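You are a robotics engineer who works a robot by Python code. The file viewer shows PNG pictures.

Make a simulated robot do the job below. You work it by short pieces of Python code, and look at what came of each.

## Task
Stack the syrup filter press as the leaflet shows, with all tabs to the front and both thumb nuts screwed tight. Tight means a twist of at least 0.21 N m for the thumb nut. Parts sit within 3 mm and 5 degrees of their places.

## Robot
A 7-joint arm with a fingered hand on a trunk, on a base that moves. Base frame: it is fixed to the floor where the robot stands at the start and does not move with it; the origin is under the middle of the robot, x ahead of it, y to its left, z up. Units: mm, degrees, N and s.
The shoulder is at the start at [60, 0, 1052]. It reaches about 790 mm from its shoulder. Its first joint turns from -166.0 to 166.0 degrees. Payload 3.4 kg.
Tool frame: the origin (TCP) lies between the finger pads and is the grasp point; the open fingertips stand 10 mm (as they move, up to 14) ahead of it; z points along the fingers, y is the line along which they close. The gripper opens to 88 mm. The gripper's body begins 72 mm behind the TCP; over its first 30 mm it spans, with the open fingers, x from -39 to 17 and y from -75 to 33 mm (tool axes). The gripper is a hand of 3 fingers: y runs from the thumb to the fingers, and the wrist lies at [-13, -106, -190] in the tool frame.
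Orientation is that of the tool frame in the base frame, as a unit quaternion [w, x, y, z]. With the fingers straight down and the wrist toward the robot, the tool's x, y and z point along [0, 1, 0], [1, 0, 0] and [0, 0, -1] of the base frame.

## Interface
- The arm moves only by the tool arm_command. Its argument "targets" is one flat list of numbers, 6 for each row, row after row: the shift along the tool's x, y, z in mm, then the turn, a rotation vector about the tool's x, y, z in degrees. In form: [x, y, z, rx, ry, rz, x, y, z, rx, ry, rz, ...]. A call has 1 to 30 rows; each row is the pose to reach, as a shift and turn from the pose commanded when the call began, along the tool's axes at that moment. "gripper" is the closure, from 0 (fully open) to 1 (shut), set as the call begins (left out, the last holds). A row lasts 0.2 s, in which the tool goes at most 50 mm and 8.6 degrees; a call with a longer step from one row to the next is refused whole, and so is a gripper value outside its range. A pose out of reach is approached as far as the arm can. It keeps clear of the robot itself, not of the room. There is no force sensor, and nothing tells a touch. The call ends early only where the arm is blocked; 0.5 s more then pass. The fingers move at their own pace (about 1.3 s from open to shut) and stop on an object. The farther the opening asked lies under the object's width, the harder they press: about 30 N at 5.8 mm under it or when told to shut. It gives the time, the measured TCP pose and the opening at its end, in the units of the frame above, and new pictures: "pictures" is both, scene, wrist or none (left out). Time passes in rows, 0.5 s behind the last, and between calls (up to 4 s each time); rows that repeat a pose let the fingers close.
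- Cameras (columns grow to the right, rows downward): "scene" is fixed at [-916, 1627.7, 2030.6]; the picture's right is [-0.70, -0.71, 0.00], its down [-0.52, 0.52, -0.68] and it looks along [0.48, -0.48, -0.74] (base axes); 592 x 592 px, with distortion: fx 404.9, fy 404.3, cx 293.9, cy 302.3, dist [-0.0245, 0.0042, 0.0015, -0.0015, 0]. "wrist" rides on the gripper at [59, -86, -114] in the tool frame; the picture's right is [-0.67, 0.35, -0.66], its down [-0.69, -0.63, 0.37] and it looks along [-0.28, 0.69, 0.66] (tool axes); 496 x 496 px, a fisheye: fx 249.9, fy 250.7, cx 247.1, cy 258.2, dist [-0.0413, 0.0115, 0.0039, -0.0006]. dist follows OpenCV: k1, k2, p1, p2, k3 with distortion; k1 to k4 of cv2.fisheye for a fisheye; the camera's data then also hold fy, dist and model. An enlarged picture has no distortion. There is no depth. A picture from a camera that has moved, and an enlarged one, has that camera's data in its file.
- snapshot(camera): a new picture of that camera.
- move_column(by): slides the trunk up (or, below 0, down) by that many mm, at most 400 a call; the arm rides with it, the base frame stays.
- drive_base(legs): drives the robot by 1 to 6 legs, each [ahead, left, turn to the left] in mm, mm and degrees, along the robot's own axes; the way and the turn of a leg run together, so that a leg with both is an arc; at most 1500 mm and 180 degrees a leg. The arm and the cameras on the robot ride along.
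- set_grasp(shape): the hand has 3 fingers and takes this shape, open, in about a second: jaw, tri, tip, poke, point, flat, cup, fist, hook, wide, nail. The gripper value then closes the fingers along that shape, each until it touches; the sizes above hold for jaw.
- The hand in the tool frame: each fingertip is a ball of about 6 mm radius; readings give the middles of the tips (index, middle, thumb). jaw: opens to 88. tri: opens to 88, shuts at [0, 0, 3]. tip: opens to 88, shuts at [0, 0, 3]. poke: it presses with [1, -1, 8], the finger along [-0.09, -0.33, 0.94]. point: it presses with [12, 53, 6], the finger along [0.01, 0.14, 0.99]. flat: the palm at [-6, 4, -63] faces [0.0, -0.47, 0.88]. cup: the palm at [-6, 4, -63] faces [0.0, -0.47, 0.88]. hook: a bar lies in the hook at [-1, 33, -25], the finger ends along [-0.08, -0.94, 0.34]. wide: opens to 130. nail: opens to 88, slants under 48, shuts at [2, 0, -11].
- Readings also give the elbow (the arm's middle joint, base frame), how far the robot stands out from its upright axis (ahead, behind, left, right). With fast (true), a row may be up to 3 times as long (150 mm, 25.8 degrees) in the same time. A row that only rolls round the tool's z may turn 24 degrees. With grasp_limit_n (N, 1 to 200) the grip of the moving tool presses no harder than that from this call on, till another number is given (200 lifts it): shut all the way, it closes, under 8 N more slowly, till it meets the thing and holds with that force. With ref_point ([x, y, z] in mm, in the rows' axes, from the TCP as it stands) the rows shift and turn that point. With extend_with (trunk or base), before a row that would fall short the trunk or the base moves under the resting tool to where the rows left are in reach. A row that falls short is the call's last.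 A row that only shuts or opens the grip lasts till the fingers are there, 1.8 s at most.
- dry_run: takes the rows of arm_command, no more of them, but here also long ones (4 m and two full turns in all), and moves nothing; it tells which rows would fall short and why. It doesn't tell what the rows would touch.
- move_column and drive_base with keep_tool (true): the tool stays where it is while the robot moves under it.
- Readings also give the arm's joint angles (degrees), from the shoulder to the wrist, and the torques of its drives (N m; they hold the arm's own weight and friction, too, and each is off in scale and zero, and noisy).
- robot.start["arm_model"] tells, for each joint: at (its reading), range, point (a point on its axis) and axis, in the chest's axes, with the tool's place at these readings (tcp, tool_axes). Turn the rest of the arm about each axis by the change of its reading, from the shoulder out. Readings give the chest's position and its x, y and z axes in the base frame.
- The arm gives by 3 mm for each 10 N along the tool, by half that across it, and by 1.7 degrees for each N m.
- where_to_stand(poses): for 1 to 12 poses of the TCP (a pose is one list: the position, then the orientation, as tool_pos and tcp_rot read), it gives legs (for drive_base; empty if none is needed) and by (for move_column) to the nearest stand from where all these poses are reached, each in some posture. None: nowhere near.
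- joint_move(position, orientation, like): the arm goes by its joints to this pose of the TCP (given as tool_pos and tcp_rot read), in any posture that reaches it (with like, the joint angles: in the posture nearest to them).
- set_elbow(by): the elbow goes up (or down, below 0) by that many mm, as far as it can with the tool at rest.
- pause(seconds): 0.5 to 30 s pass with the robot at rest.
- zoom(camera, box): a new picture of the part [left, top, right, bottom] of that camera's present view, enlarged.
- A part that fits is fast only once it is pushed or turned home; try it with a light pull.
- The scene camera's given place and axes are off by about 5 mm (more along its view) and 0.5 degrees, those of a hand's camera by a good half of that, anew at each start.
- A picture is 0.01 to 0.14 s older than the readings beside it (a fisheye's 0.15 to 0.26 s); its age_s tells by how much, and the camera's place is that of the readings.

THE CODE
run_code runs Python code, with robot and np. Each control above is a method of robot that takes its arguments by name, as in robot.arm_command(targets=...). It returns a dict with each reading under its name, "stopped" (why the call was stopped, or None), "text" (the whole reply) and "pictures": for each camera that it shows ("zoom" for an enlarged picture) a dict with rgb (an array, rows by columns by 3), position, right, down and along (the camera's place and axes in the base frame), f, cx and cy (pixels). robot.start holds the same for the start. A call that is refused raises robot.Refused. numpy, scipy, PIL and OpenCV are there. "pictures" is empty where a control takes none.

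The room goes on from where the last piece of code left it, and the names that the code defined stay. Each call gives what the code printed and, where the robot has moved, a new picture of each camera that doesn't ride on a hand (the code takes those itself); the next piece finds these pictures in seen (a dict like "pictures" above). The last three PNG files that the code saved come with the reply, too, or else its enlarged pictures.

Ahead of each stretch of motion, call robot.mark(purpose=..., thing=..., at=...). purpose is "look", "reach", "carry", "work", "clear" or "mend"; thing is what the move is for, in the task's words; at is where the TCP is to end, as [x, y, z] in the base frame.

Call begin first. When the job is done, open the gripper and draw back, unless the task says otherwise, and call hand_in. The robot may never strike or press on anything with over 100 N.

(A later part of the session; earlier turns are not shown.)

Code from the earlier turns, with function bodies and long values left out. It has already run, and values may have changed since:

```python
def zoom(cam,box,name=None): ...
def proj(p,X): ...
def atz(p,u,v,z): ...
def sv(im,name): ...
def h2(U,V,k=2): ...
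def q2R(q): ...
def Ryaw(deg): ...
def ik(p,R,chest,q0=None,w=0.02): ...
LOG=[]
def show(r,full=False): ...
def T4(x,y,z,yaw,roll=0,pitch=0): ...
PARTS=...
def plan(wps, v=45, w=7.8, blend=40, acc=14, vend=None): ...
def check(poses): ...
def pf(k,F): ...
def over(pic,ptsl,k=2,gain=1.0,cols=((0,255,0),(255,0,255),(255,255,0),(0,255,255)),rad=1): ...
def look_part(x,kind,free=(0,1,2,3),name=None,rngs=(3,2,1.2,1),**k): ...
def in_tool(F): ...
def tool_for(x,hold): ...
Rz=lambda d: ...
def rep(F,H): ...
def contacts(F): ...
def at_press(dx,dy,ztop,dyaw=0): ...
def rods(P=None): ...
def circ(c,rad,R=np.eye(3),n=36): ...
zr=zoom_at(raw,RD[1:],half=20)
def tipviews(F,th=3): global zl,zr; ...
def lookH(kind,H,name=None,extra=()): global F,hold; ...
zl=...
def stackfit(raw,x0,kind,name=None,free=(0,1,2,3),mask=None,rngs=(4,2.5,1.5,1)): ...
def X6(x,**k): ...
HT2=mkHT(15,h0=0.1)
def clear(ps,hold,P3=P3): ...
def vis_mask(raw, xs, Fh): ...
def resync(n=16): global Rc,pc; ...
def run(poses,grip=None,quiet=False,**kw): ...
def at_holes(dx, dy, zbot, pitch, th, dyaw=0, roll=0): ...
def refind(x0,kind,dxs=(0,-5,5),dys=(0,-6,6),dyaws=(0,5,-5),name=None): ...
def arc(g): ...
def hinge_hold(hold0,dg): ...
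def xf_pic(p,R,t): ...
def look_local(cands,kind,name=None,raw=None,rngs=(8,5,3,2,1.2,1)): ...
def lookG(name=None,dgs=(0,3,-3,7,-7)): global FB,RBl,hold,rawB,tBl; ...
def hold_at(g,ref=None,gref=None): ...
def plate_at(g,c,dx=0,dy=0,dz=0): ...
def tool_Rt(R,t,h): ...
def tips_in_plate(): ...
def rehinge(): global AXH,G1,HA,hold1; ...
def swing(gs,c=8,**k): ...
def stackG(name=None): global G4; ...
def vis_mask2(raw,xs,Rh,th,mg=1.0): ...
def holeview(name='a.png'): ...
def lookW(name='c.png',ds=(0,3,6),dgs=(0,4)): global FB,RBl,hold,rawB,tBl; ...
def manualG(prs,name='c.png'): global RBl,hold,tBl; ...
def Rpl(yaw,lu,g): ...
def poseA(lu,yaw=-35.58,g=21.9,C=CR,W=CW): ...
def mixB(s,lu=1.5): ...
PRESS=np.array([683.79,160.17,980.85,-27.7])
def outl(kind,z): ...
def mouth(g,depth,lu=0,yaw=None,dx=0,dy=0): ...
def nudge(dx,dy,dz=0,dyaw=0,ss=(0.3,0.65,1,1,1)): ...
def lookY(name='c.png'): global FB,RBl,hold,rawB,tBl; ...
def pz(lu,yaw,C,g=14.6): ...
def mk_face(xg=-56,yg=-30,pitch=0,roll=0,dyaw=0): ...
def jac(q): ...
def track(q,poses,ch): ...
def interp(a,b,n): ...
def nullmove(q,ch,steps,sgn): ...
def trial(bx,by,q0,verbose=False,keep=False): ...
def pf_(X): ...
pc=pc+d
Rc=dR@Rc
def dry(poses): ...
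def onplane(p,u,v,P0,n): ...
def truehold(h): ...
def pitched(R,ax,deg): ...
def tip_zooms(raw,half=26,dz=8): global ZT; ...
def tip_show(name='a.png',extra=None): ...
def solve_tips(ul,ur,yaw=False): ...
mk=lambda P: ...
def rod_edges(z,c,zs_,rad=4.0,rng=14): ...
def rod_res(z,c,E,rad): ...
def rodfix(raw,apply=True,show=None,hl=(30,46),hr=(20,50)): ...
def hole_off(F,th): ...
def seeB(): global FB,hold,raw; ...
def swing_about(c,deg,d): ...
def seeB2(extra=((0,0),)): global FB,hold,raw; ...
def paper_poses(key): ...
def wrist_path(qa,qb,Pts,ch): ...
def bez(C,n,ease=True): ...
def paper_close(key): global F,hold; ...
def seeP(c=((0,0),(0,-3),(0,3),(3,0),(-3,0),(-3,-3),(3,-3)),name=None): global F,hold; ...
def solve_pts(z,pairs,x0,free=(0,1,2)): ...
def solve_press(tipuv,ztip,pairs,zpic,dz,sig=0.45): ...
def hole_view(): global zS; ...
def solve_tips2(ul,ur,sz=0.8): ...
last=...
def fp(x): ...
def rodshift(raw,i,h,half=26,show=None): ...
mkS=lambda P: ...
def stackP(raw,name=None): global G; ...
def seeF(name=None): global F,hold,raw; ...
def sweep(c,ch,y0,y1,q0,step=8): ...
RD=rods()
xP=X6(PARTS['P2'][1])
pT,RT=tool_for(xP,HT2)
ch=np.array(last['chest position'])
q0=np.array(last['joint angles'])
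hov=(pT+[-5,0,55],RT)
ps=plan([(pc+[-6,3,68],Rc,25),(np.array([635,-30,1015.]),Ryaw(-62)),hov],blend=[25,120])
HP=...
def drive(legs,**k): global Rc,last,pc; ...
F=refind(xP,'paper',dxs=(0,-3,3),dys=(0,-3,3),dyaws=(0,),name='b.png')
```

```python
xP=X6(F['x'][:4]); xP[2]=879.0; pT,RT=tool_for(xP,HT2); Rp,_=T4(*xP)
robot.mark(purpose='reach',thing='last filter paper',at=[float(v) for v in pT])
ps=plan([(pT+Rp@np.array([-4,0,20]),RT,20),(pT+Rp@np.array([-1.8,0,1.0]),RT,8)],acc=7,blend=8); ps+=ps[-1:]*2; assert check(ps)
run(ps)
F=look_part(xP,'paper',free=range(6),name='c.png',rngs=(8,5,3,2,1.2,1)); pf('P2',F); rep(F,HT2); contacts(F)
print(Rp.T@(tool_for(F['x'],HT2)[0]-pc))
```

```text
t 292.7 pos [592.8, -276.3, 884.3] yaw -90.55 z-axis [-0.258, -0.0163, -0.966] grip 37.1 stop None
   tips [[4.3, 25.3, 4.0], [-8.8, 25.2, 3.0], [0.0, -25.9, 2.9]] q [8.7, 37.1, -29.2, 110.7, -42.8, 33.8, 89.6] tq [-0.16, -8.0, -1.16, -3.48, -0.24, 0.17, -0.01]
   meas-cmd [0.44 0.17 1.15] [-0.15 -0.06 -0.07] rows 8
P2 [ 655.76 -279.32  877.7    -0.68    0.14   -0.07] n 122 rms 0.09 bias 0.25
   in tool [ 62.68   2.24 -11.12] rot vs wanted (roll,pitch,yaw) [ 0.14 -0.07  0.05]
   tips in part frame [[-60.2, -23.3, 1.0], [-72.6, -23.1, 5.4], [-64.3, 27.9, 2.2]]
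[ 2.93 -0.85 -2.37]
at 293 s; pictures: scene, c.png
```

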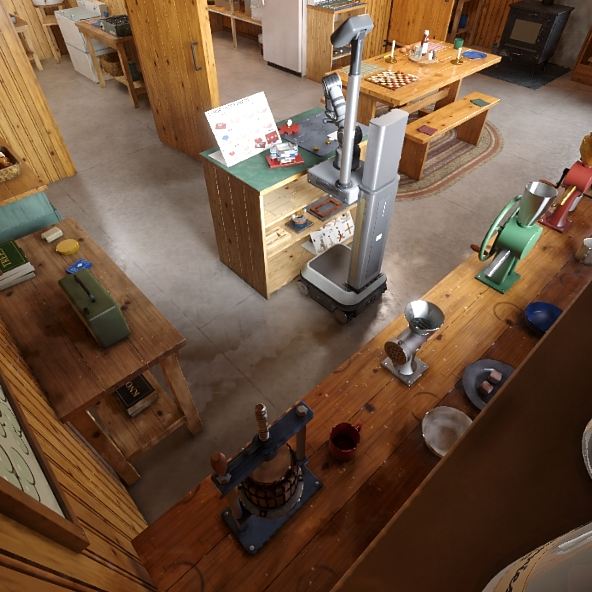

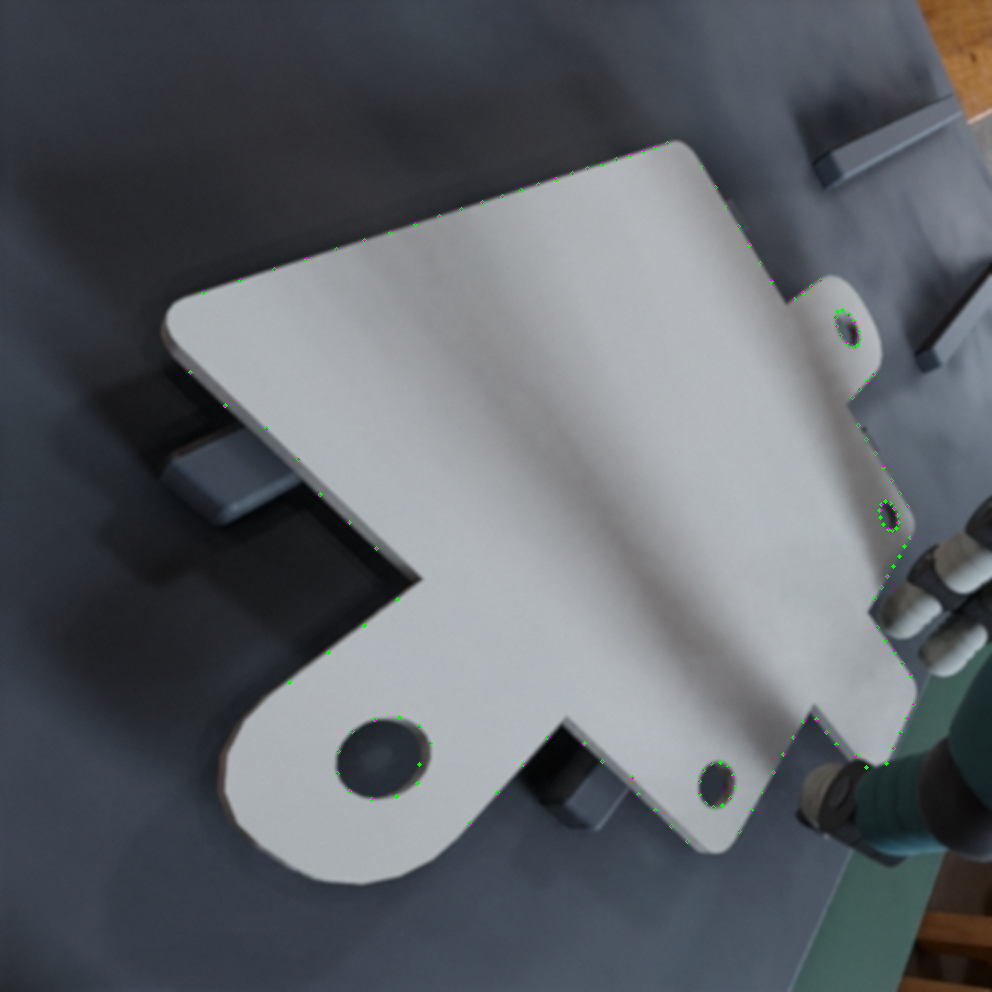

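```python
pT,RT=tool_for(F['x'],HT2); pT=pT+[-0.2,0,0.2]
run([(pT,Rc)]*2,quiet=True)
run([(pT,Rc)]*6,grip=1.0,grasp_limit_n=5)
hold=in_tool(F); lookH('paper',HT2,'c.png')
```

```text
t 295.3 pos [595.8, -277.6, 881.5] yaw -90.66 z-axis [-0.258, -0.016, -0.966] grip 18.7 stop None
   tips [[6.0, 14.5, 4.5], [-9.3, 16.5, 3.6], [-1.8, -20.2, 3.5]] q [9.1, 38.0, -28.9, 109.7, -42.4, 33.9, 89.5] tq [-0.36, -7.91, -1.14, -3.62, -0.21, 0.13, -0.02]
   meas-cmd [ 0.72 -0.24  0.52] [-0.16 -0.06 -0.19] rows 6
paper [ 655.02 -274.5   879.73    1.56    0.75   -2.25] n 112 rms 0.11 bias 0.25
   in tool [ 58.18  -3.37 -14.35] rot vs wanted (roll,pitch,yaw) [ 0.8  -2.23  2.31]
   tips in part frame [[-56.0, -16.0, -2.0], [-70.4, -17.3, 3.5], [-61.9, 19.0, 0.2]]
at 295 s; pictures: scene, c.png
```

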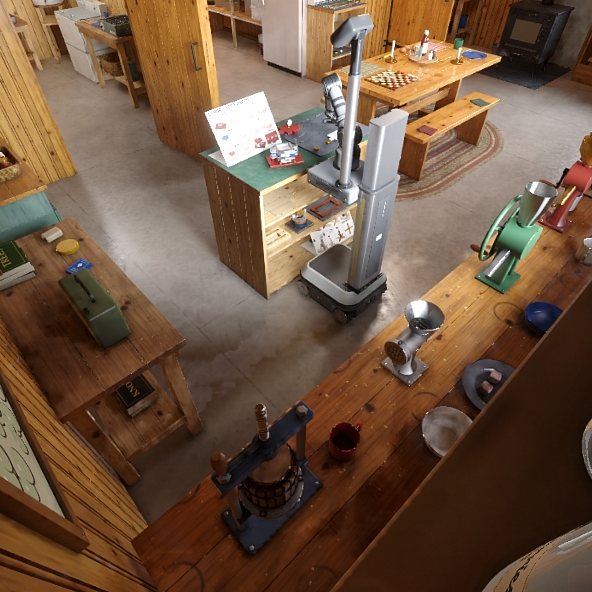

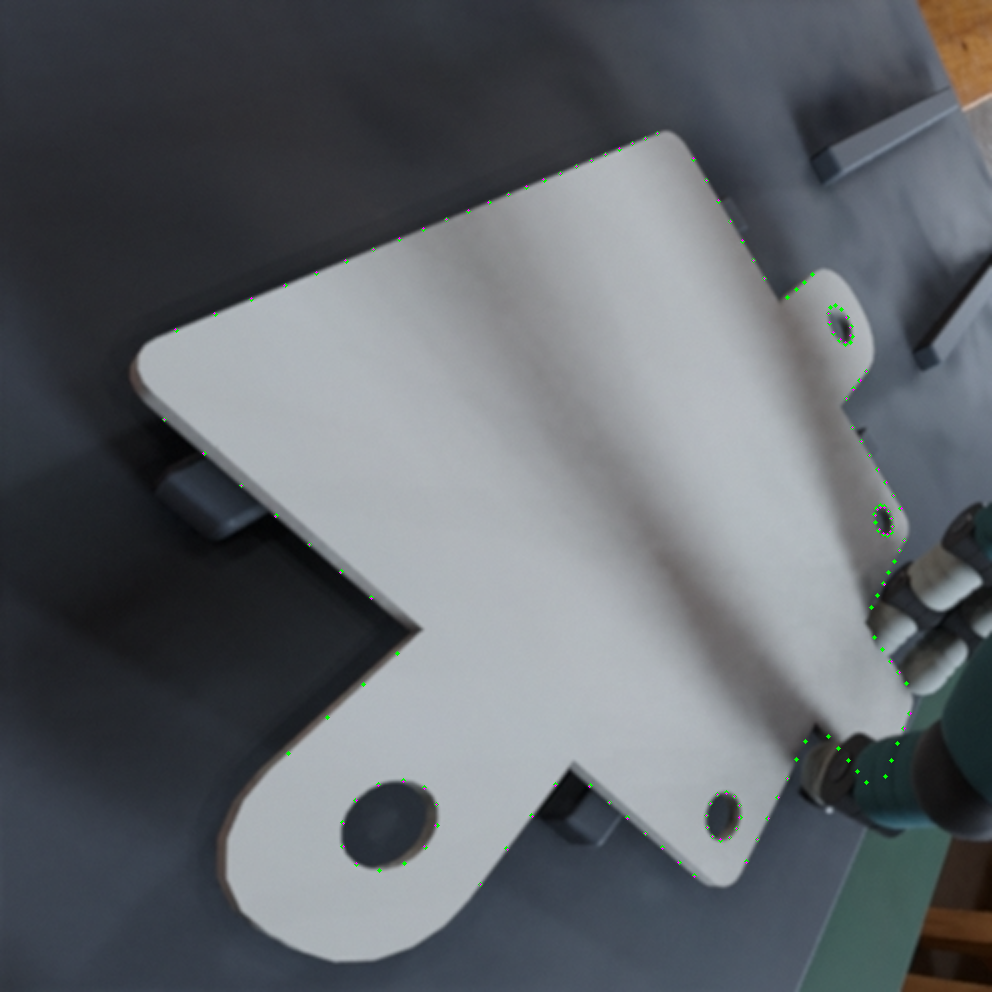

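```python
p=pc.copy(); d=np.array([-0.1,0,1.0])
robot.mark(purpose='carry',thing='last filter paper',at=[float(v) for v in p+[-2,0,22]])
ps=[(p+d*s,Rc) for s in (0.5,1,1.5,2.2,4.5,9,15,20,22,22,22)]
run(ps,grip=1.0,grasp_limit_n=9)
seeP(c=[(0,0),(0,3),(0,-3),(0,-6),(3,-3),(-3,-3),(4,-7),(4,0),(0,6)],name='c.png')
```

```text
t 297.6 pos [592.2, -277.0, 903.1] yaw -90.66 z-axis [-0.2599, -0.016, -0.9655] grip 17.7 stop None
   tips [[5.4, 15.1, 4.0], [-10.1, 13.5, 2.9], [0.2, -20.7, 2.8]] q [9.0, 34.1, -29.2, 110.5, -42.1, 36.1, 86.9] tq [-0.34, -8.13, -1.12, -4.09, -0.24, 0.25, -0.05]
   meas-cmd [-0.68  0.36  0.12] [-0.16  0.05 -0.19] rows 11
paper [ 652.25 -275.33  907.13    1.41    3.92   -7.76] n 109 rms 0.12 bias 0.25
   in tool [ 56.24  -2.44 -19.41] rot vs wanted (roll,pitch,yaw) [ 4.06 -7.68  2.4 ]
   tips in part frame [[-56.4, -15.9, -0.5], [-70.3, -13.3, 6.3], [-59.7, 20.1, -0.6]]
at 298 s; pictures: scene, c.png
```

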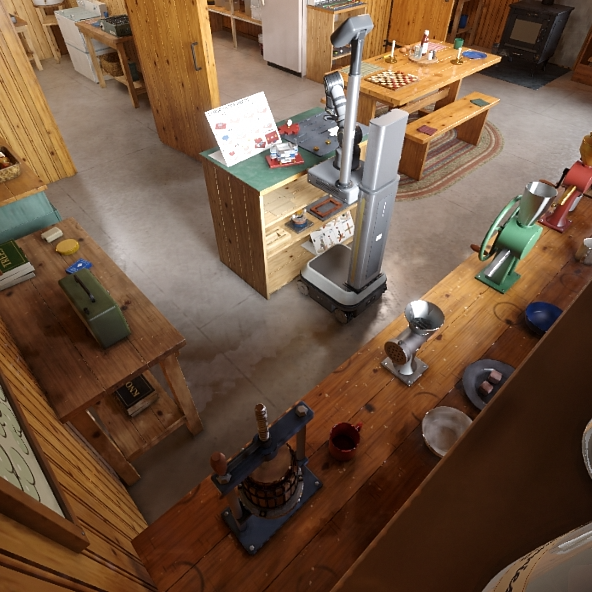

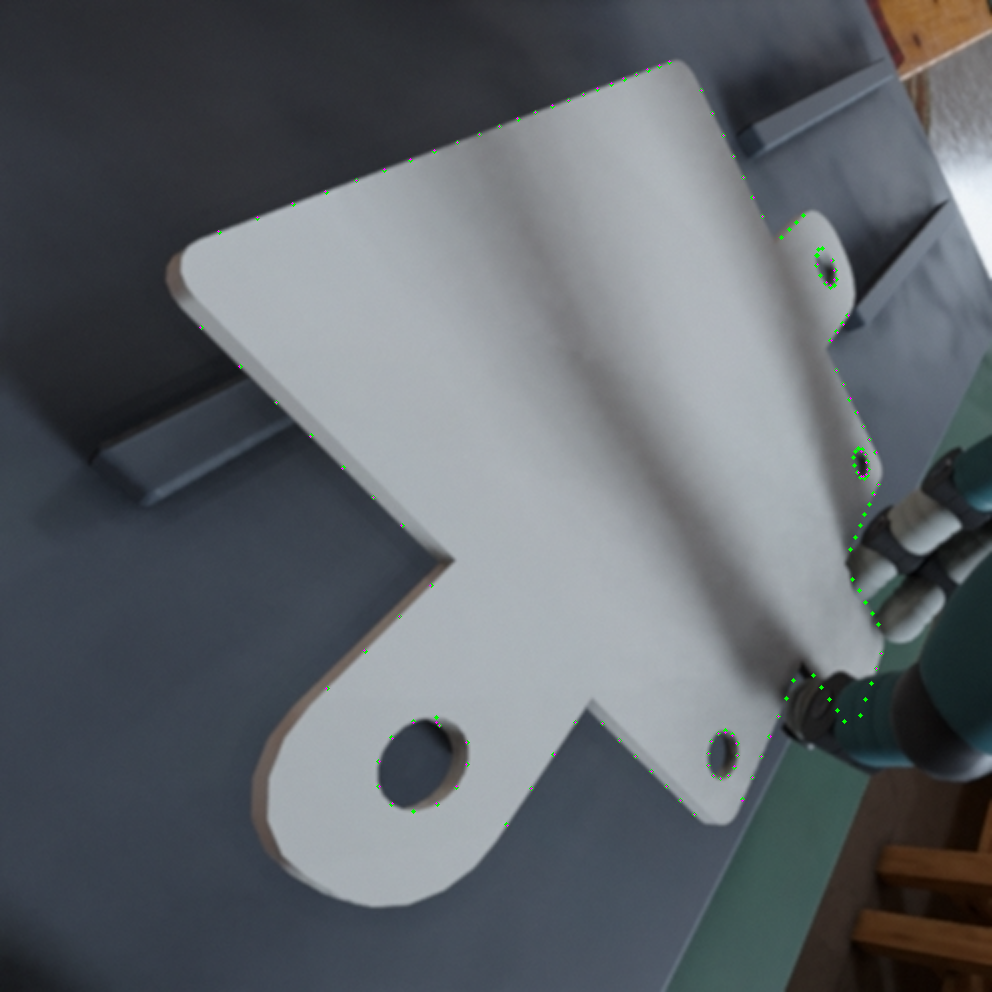

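```python
PRESS[:]=[683.3,158.2,981.5,-27.75]
ch=np.array(last['chest position']); q0=np.array(last['joint angles'])
xa=X6([655,-235,975,-3,2,-6]); xb_=X6(at_press(0,-130,PRESS[2]+36,8),pitch=-4); xd=at_holes(-4,0,PRESS[2]+8,-3,3)
wps=[tool_for(x,hold) for x in (xa,xb_,X6(at_press(-6,-12,PRESS[2]+25),pitch=-3.5),xd)]
ps=plan(wps,v=26,w=4.5,acc=6,blend=[50,60,12]); ps+=ps[-1:]*2; print(len(ps),clear(ps,hold),clear(ps,(np.zeros(3),np.eye(3)),HP),dry(ps))
o=track(q0,ps+interp(ps[-1],(ps[-1][0]-[0,0,40],ps[-1][1]),3),ch); print(o[-4][0].round(0),o[-1][0].round(0))
```

```text
26 10.008530945091657 53.11441829704126 every row is in reach
[-34.  37.  -8.  83.  -5. 105. 140.] [-33.  41.  -8.  85.  -4. 100. 140.]
at 298 s; pictures: scene
```

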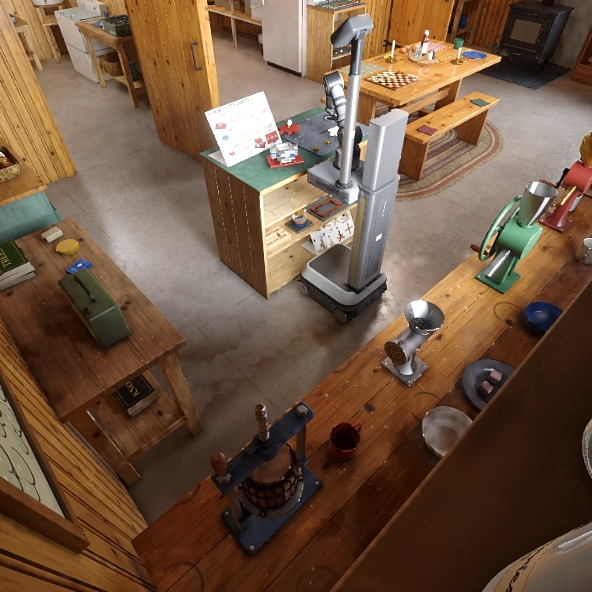

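```python
robot.mark(purpose='carry',thing='last filter paper',at=[float(v) for v in ps[-1][0]])
run(ps); seeP(name='c.png'); raw=F['raw']; hole_off(F,3)
xs=X6(at_press(0,0,PRESS[2]-35.66)); G7=stackfit(raw,xs,'frame','b.png',mask=vis_mask(raw,xs,F),rngs=(6,4,2.5,1.5,1))
```

```text
t 303.4 pos [627.7, 187.2, 994.8] yaw -119.55 z-axis [-0.3311, 0.096, -0.9387] grip 16.5 stop None
   tips [[5.4, 15.1, 4.0], [-10.1, 13.5, 2.9], [0.2, -20.7, 2.8]] q [-33.7, 36.9, -8.2, 82.6, -4.9, 105.6, 139.2] tq [-0.05, -9.5, -0.2, -4.43, -0.25, 0.62, -0.06]
   meas-cmd [ 0.91 -0.4   1.48] [ 0.14 -0.12  0.21] rows 26
paper [679.9  160.76 992.3  -26.98   0.26  -2.78] n 114 rms 0.14 bias 0.25
   in tool [ 56.22  -3.13 -19.26] rot vs wanted (roll,pitch,yaw) [ 4.3  -7.48  3.2 ]
   tips in part frame [[-56.6, -15.9, -0.4], [-70.4, -13.0, 6.3], [-59.4, 20.2, -0.7]]
   hole-rod in press axes [-4.98  0.69  8.12]
   hole-rod in press axes [-3.13  0.7   7.5 ]
stack frame [682.82 157.28 945.68 -27.94   0.     0.  ] n 30 rms 0.08 bias 0.12
at 303 s; pictures: scene, c.png, b.png
```

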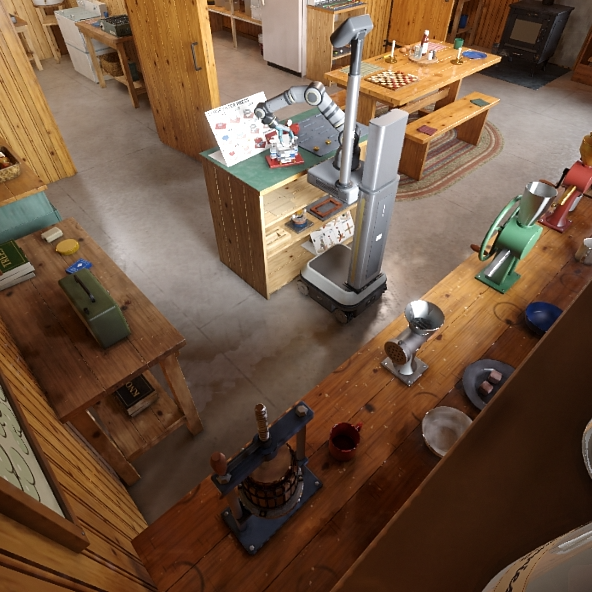

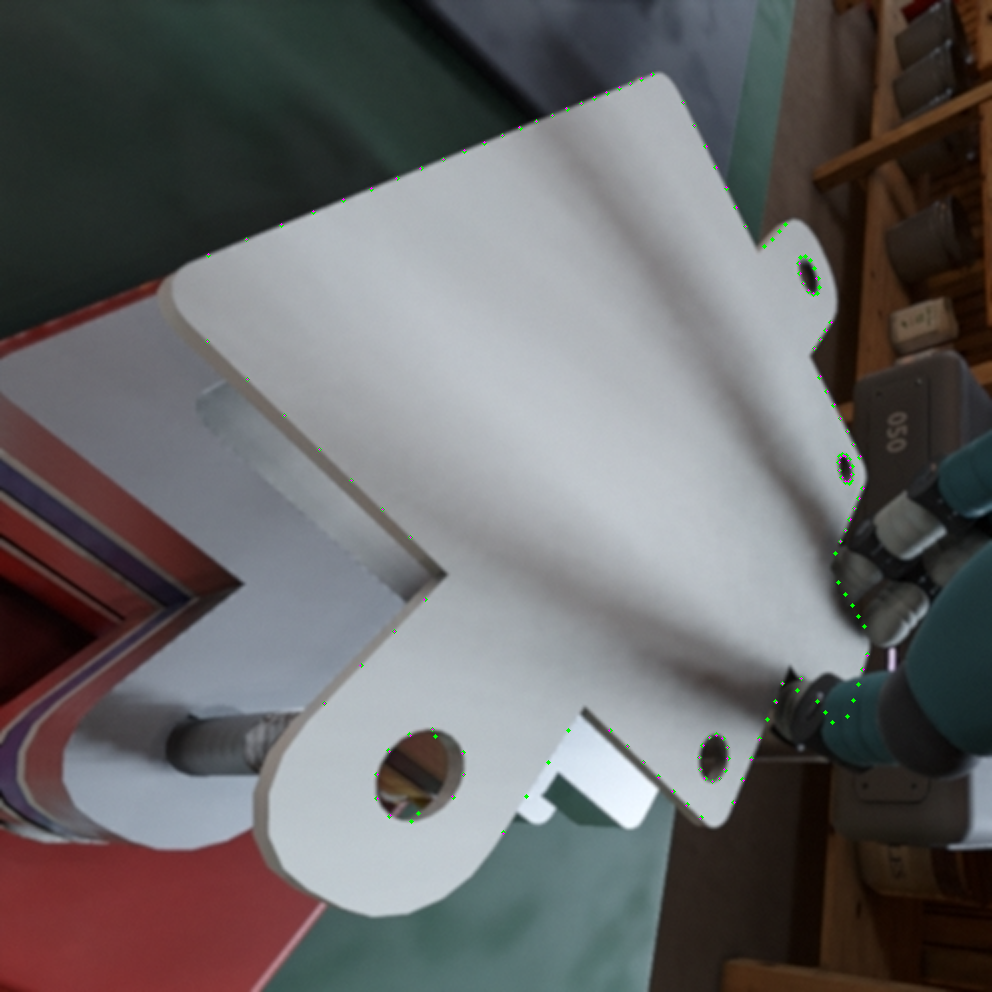

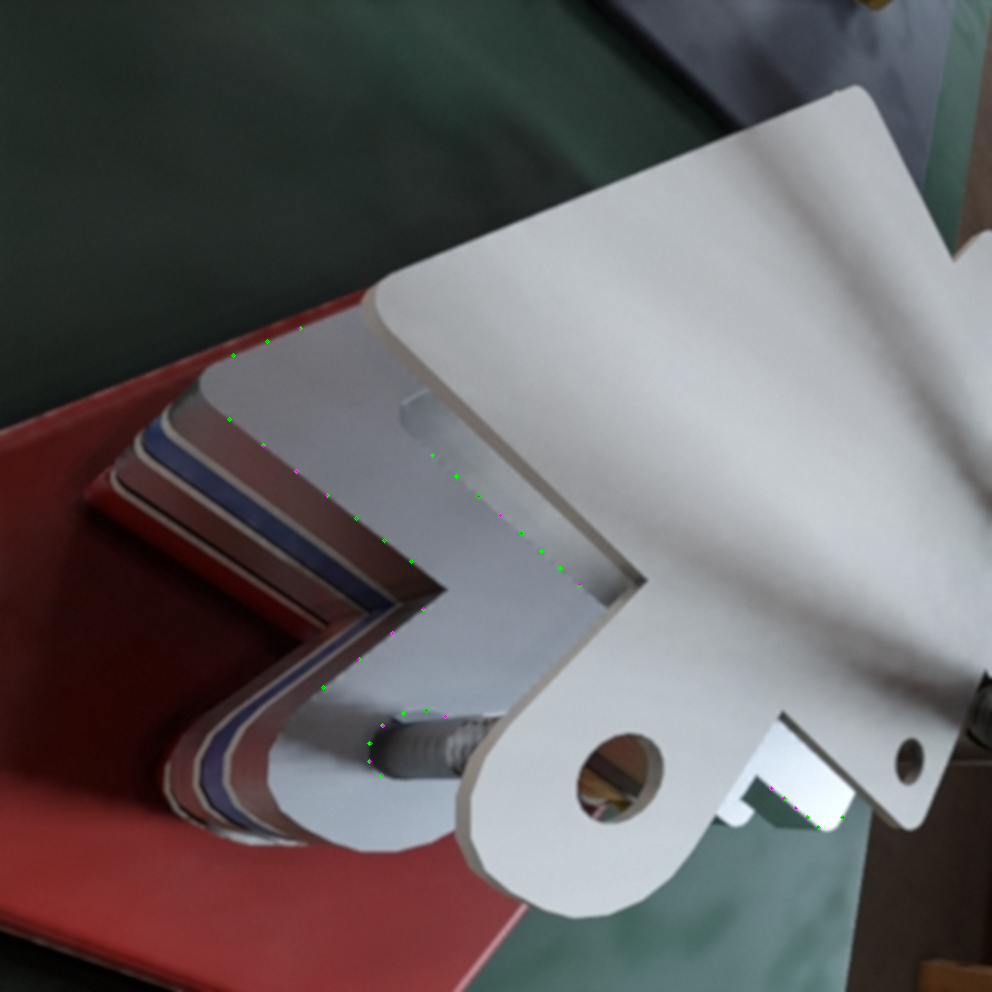

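```python
PRESS[:]=[683.1,157.9,981.3,-27.7]
def stack7(name=None):
    global G7
    xs=X6([PRESS[0]-0.3,PRESS[1]-0.6,PRESS[2]-35.66,-27.94]); G7=stackfit(raw,xs,'frame',name,mask=vis_mask(raw,xs,F),rngs=(5,3,2,1.2,1))
    PRESS[:3]=G7['x'][:3]+[0.3,0.6,35.66]
def hole_view():
    tipviews(F)
    sv(np.hstack([over(zl,[proj(zl,circ(rods()[0],2.9))],gain=1.6),over(zr,[proj(zr,circ(rods()[1],2.9))],gain=1.6)]),'a.png')
w=tool_for(at_holes(0,0,PRESS[2]+2.3,-3,3),hold)
robot.mark(purpose='carry',thing='last filter paper',at=[float(v) for v in w[0]])
ps=plan([w],v=5,w=2,acc=4); ps+=ps[-1:]*2; run(ps); seeP(); raw=F['raw']; stack7(); hole_view()
```

```text
t 304.8 pos [630.4, 185.9, 988.3] yaw -120.45 z-axis [-0.3282, 0.0921, -0.9401] grip 17.2 stop None
   tips [[5.4, 15.1, 4.0], [-10.1, 13.5, 2.9], [0.2, -20.7, 2.8]] q [-33.4, 38.1, -8.6, 82.0, -4.8, 105.2, 139.6] tq [-0.79, -9.63, 0.02, -4.43, -0.15, 0.5, 0.01]
   meas-cmd [0.2  0.4  0.92] [-0.08 -0.13  0.08] rows 4
paper [682.62 157.12 987.26 -28.43   0.21  -3.61] n 111 rms 0.16 bias 0.25
   in tool [ 56.16  -2.16 -19.85] rot vs wanted (roll,pitch,yaw) [ 4.53 -8.06  2.46]
   tips in part frame [[-56.5, -15.7, -0.4], [-70.3, -13.0, 6.5], [-59.8, 20.4, -0.8]]
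stack frame [682.12 157.84 944.7  -27.84   0.     0.  ] n 28 rms 0.08 bias 0.12
   hole-rod in press axes [ 1.84 -1.08  4.16]
   hole-rod in press axes [ 0.13 -1.06  3.67]
at 305 s; pictures: scene, b.png, a.png
```

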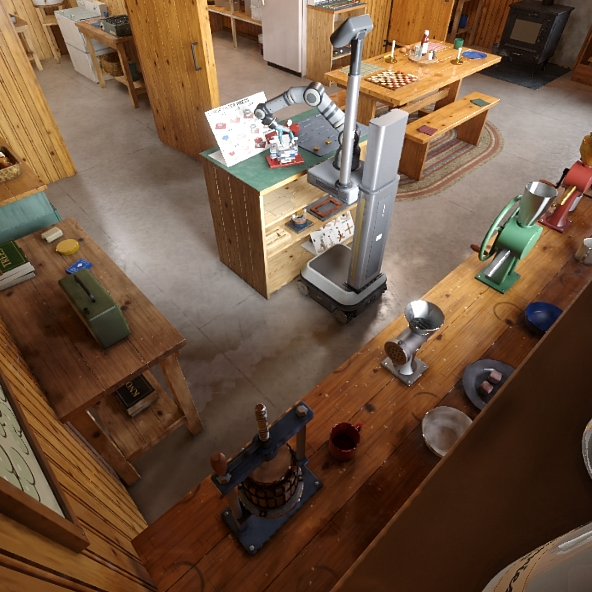

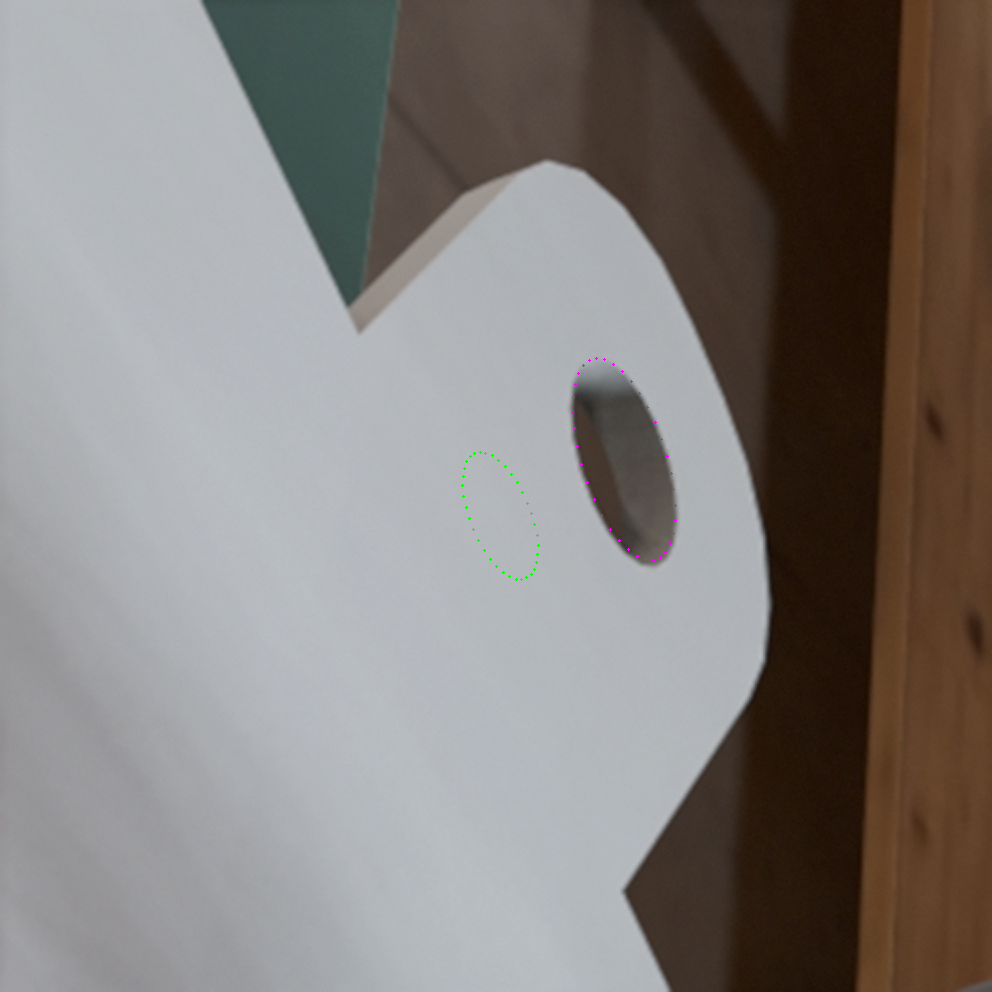

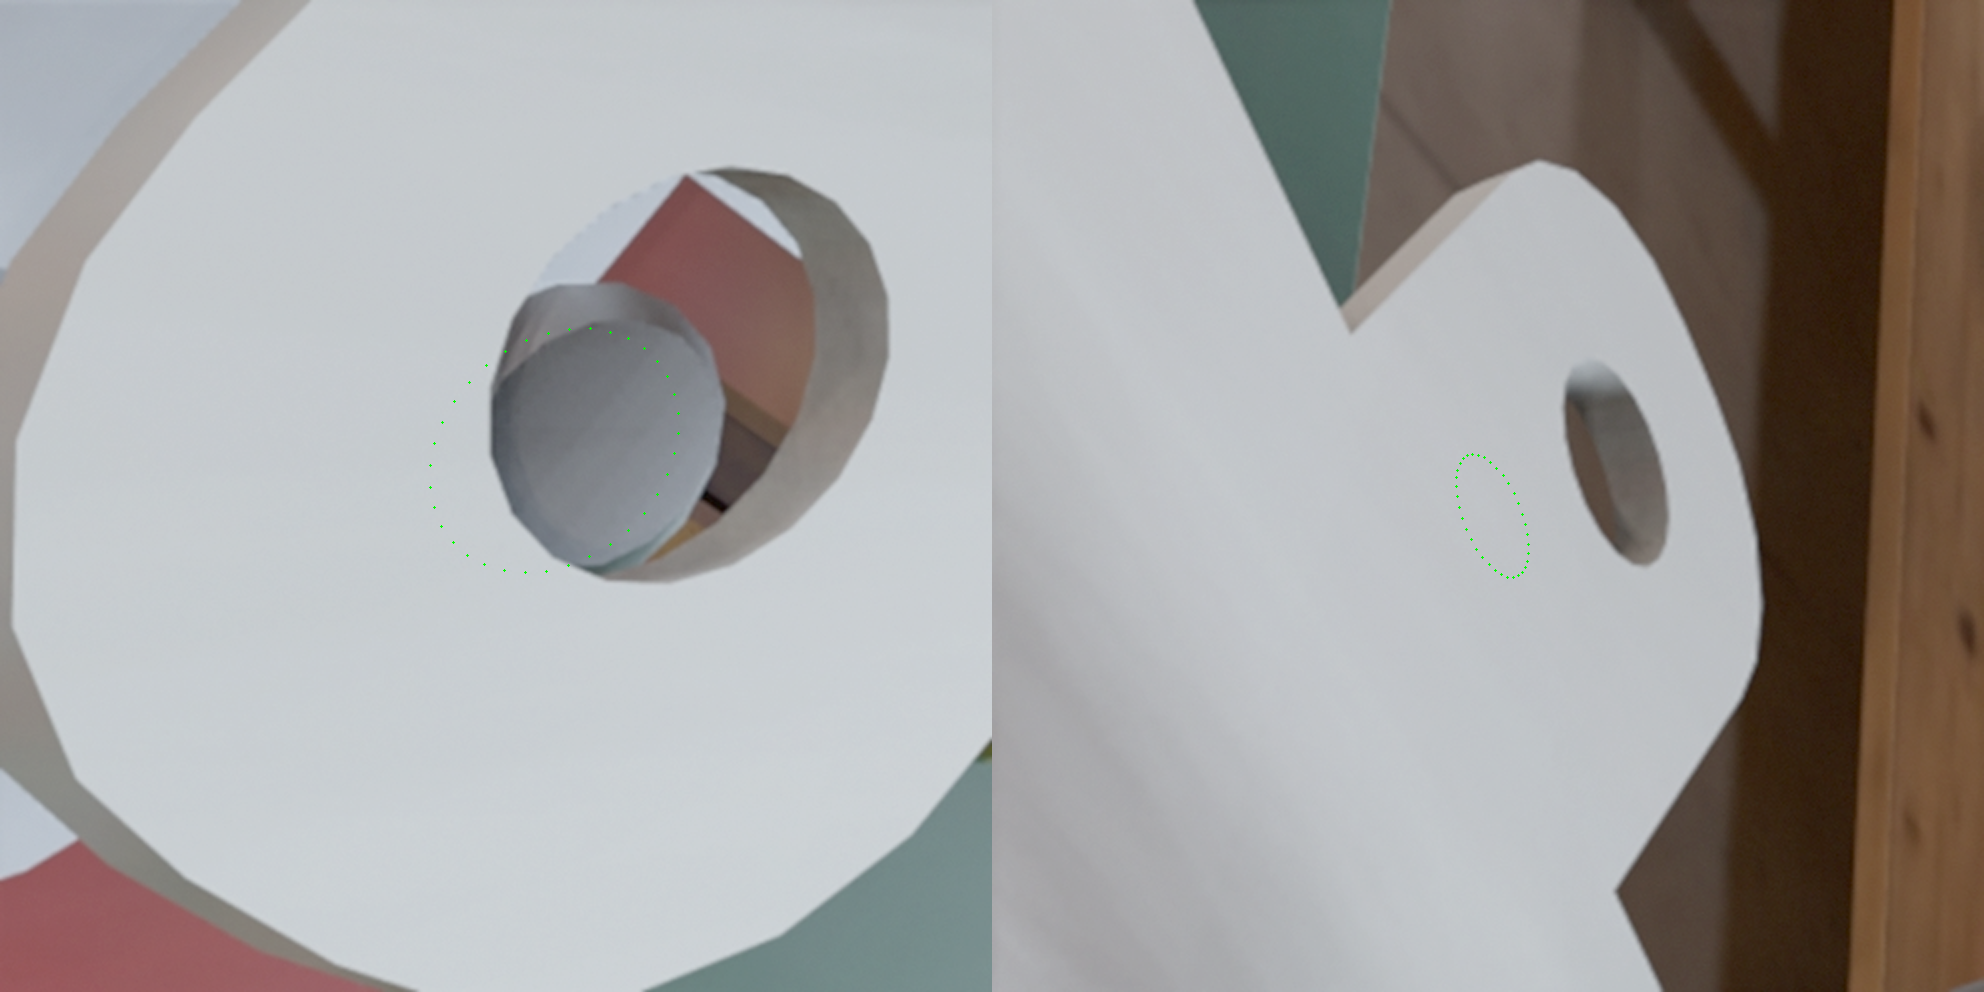

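```python
d=atz(zl,*h2(597,444),PRESS[2]+0.6)-rods()[0]; print(Rz(PRESS[3]).T@d); PRESS[:3]+=d; OFF7=PRESS[:3]-G7['x'][:3]; print(OFF7); hole_off(F,3)
def stack7(name=None):
    global G7
    xs=X6([*(PRESS[:3]-OFF7),-27.9]); G7=stackfit(raw,xs,'frame',name,mask=vis_mask(raw,xs,F),rngs=(5,3,2,1.2,1))
    PRESS[:3]=G7['x'][:3]+OFF7
w=tool_for(at_holes(0,0,PRESS[2]+1.0,-3.3,3),hold); print(Rz(PRESS[3]).T@(w[0]-pc))
robot.mark(purpose='carry',thing='last filter paper',at=[float(v) for v in w[0]])
run([((pc+w[0])/2,w[1]),w,w,w]); seeP(); raw=F['raw']; stack7(); hole_view()
```

```text
[-0.47 -0.39  0.6 ]
[-0.3   0.47 36.26]
   hole-rod in press axes [ 2.31 -0.68  3.56]
   hole-rod in press axes [ 0.6  -0.67  3.07]
[-1.44 -0.06 -1.99]
t 305.6 pos [628.3, 186.7, 985.7] yaw -119.96 z-axis [-0.3352, 0.0946, -0.9374] grip 17.2 stop None
   tips [[5.4, 15.1, 4.0], [-10.1, 13.5, 2.9], [0.2, -20.7, 2.8]] q [-33.4, 38.2, -8.4, 82.3, -4.8, 104.8, 139.2] tq [-0.33, -9.12, -0.07, -4.56, -0.19, 0.59, -0.01]
   meas-cmd [-0.6   0.59  0.3 ] [ 0.27 -0.11 -0.2 ] rows 4
paper [681.65 158.37 984.92 -27.7   -0.01  -3.29] n 110 rms 0.14 bias 0.25
   in tool [ 56.17  -2.14 -19.83] rot vs wanted (roll,pitch,yaw) [ 4.53 -8.05  2.46]
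   tips in part frame [[-56.5, -15.7, -0.4], [-70.3, -13.0, 6.5], [-59.8, 20.4, -0.8]]
stack frame [682.77 157.65 945.68 -27.66   0.     0.  ] n 27 rms 0.09 bias 0.12
   hole-rod in press axes [-0.66 -0.16 -0.02]
   hole-rod in press axes [-0.67 -0.16 -0.01]
at 306 s; pictures: scene, b.png, a.png
```

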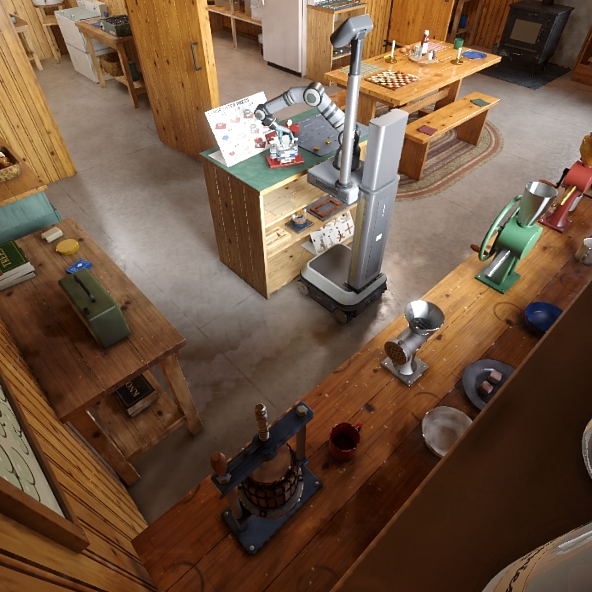

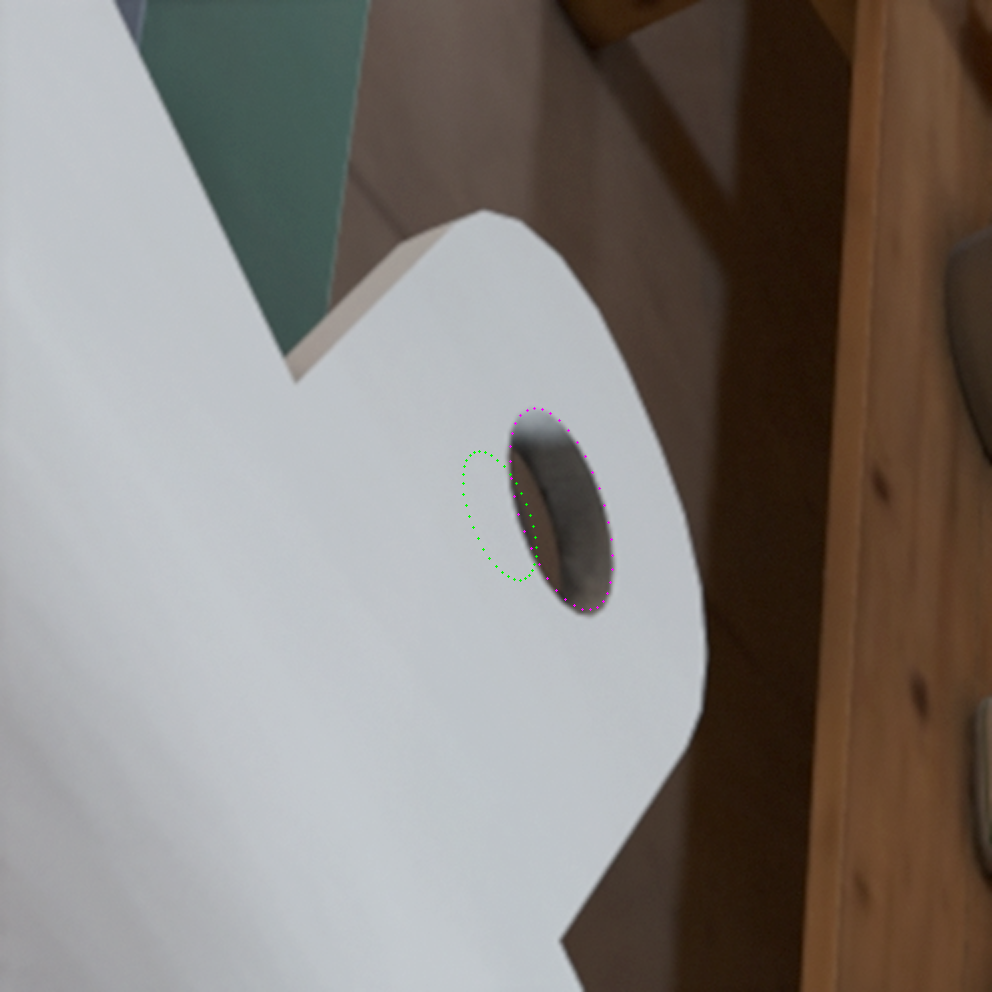

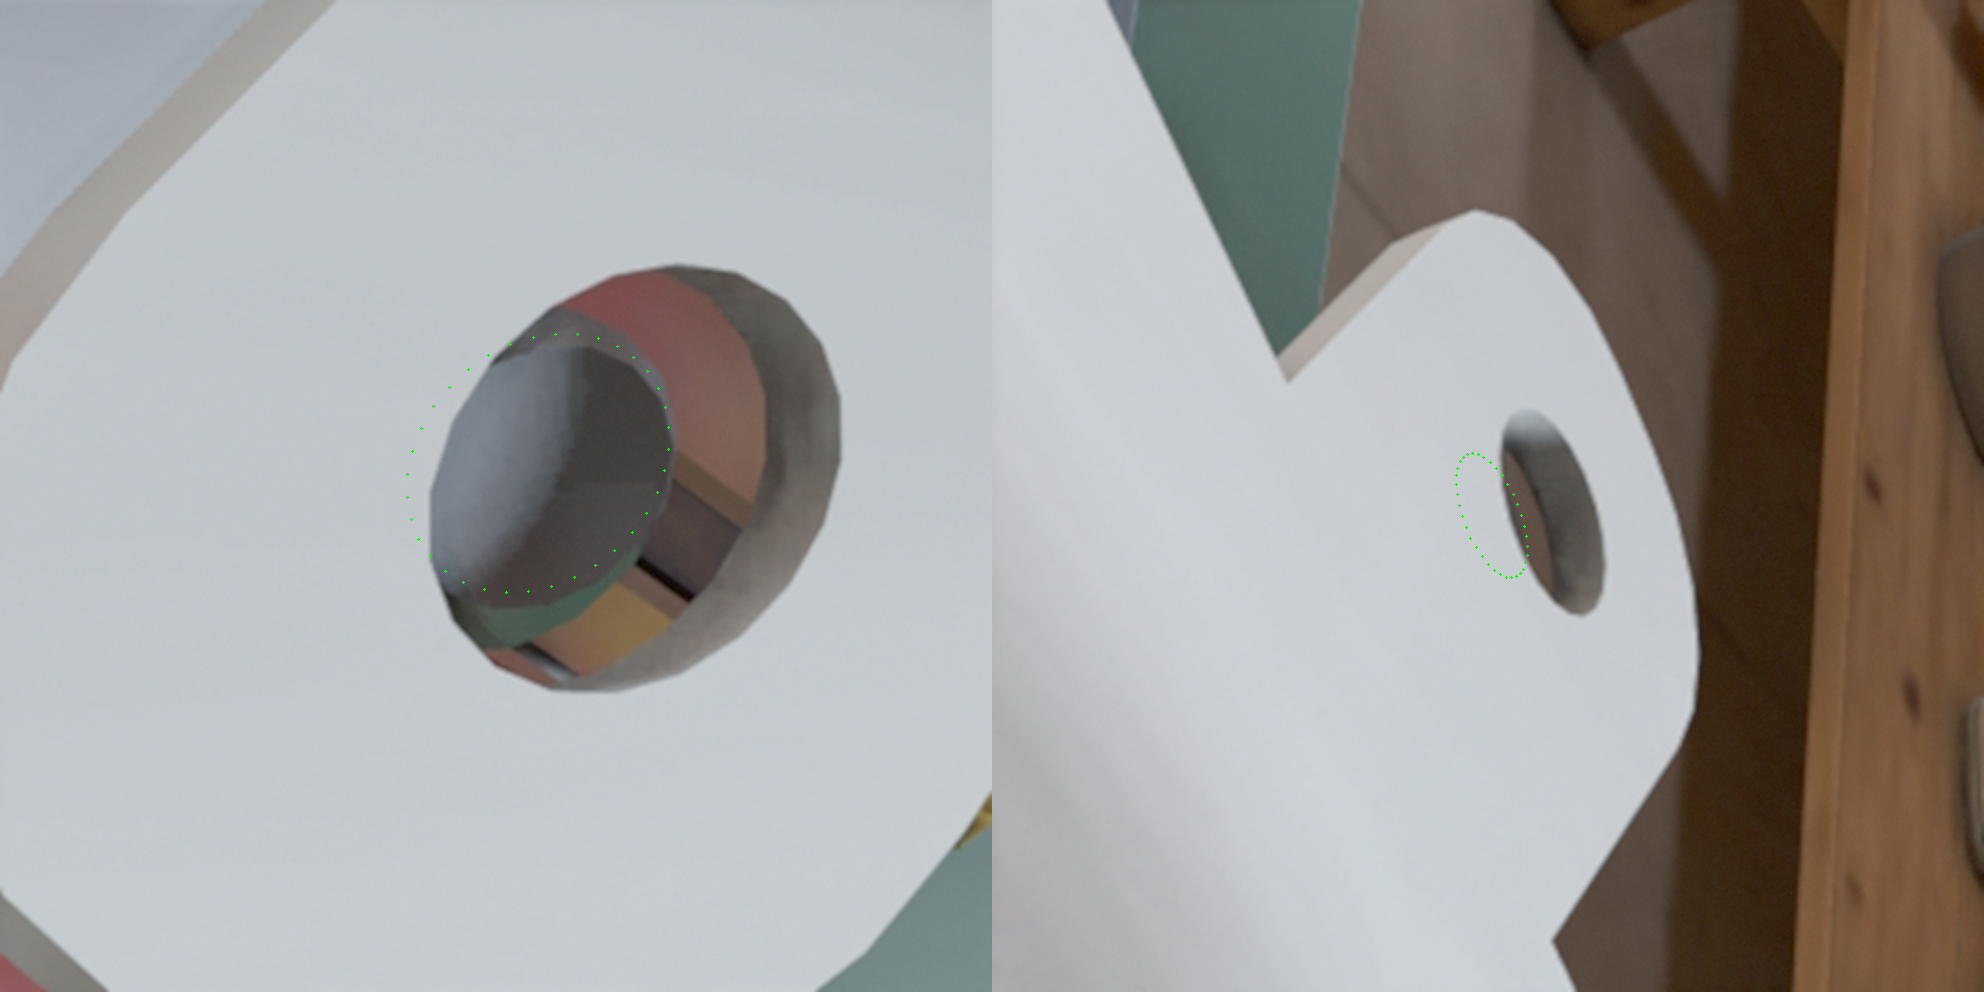

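```python
PRESS[:3]+=atz(zl,*h2(539,477),PRESS[2])-rods()[0]; OFF7=PRESS[:3]-G7['x'][:3]; hole_off(F,3)
w0=tool_for(at_holes(0,0.1,PRESS[2]-0.4,-3.3,3),hold); w1=tool_for(at_holes(0,0.1,PRESS[2]-7.5,-3.3,3),hold)
robot.mark(purpose='carry',thing='last filter paper',at=[float(v) for v in w1[0]])
run([(w0[0]+(w1[0]-w0[0])*s,w1[1]) for s in (0,0.15,0.4,0.7,1,1)]); seeP(c=((0,0),(0,-3),(0,-6),(-3,-3),(3,-3)),name='c.png'); raw=F['raw']; stack7(); hole_view()
```

```text
hole-rod in press axes [-0.47 -0.46 -0.02]
   hole-rod in press axes [-0.47 -0.46 -0.01]
t 307.0 pos [629.4, 185.5, 979.0] yaw -119.98 z-axis [-0.3347, 0.0965, -0.9374] grip 17.2 stop None
   tips [[5.4, 15.1, 4.0], [-10.1, 13.5, 2.9], [0.2, -20.7, 2.8]] q [-33.4, 38.7, -8.4, 82.9, -4.7, 103.7, 139.3] tq [-0.22, -8.89, -0.14, -4.01, -0.18, 0.61, -0.01]
   meas-cmd [-0.17 -0.89  1.1 ] [ 0.38 -0.13 -0.22] rows 6
paper [682.31 159.08 981.58 -27.37   0.38  -7.01] n 116 rms 0.14 bias 0.25
   in tool [ 54.55  -2.11 -23.66] rot vs wanted (roll,pitch,yaw) [  4.99 -11.76   2.68]
   tips in part frame [[-56.8, -15.7, -0.8], [-70.1, -12.9, 7.0], [-59.9, 20.4, -1.2]]
stack frame [684.13 158.04 944.01 -27.58   0.     0.  ] n 28 rms 0.05 bias 0.12
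   hole-rod in press axes [-1.49 -0.49 -1.23]
   hole-rod in press axes [-0.6  -0.48 -2.12]
at 307 s; pictures: scene, c.png, b.png, a.png
```

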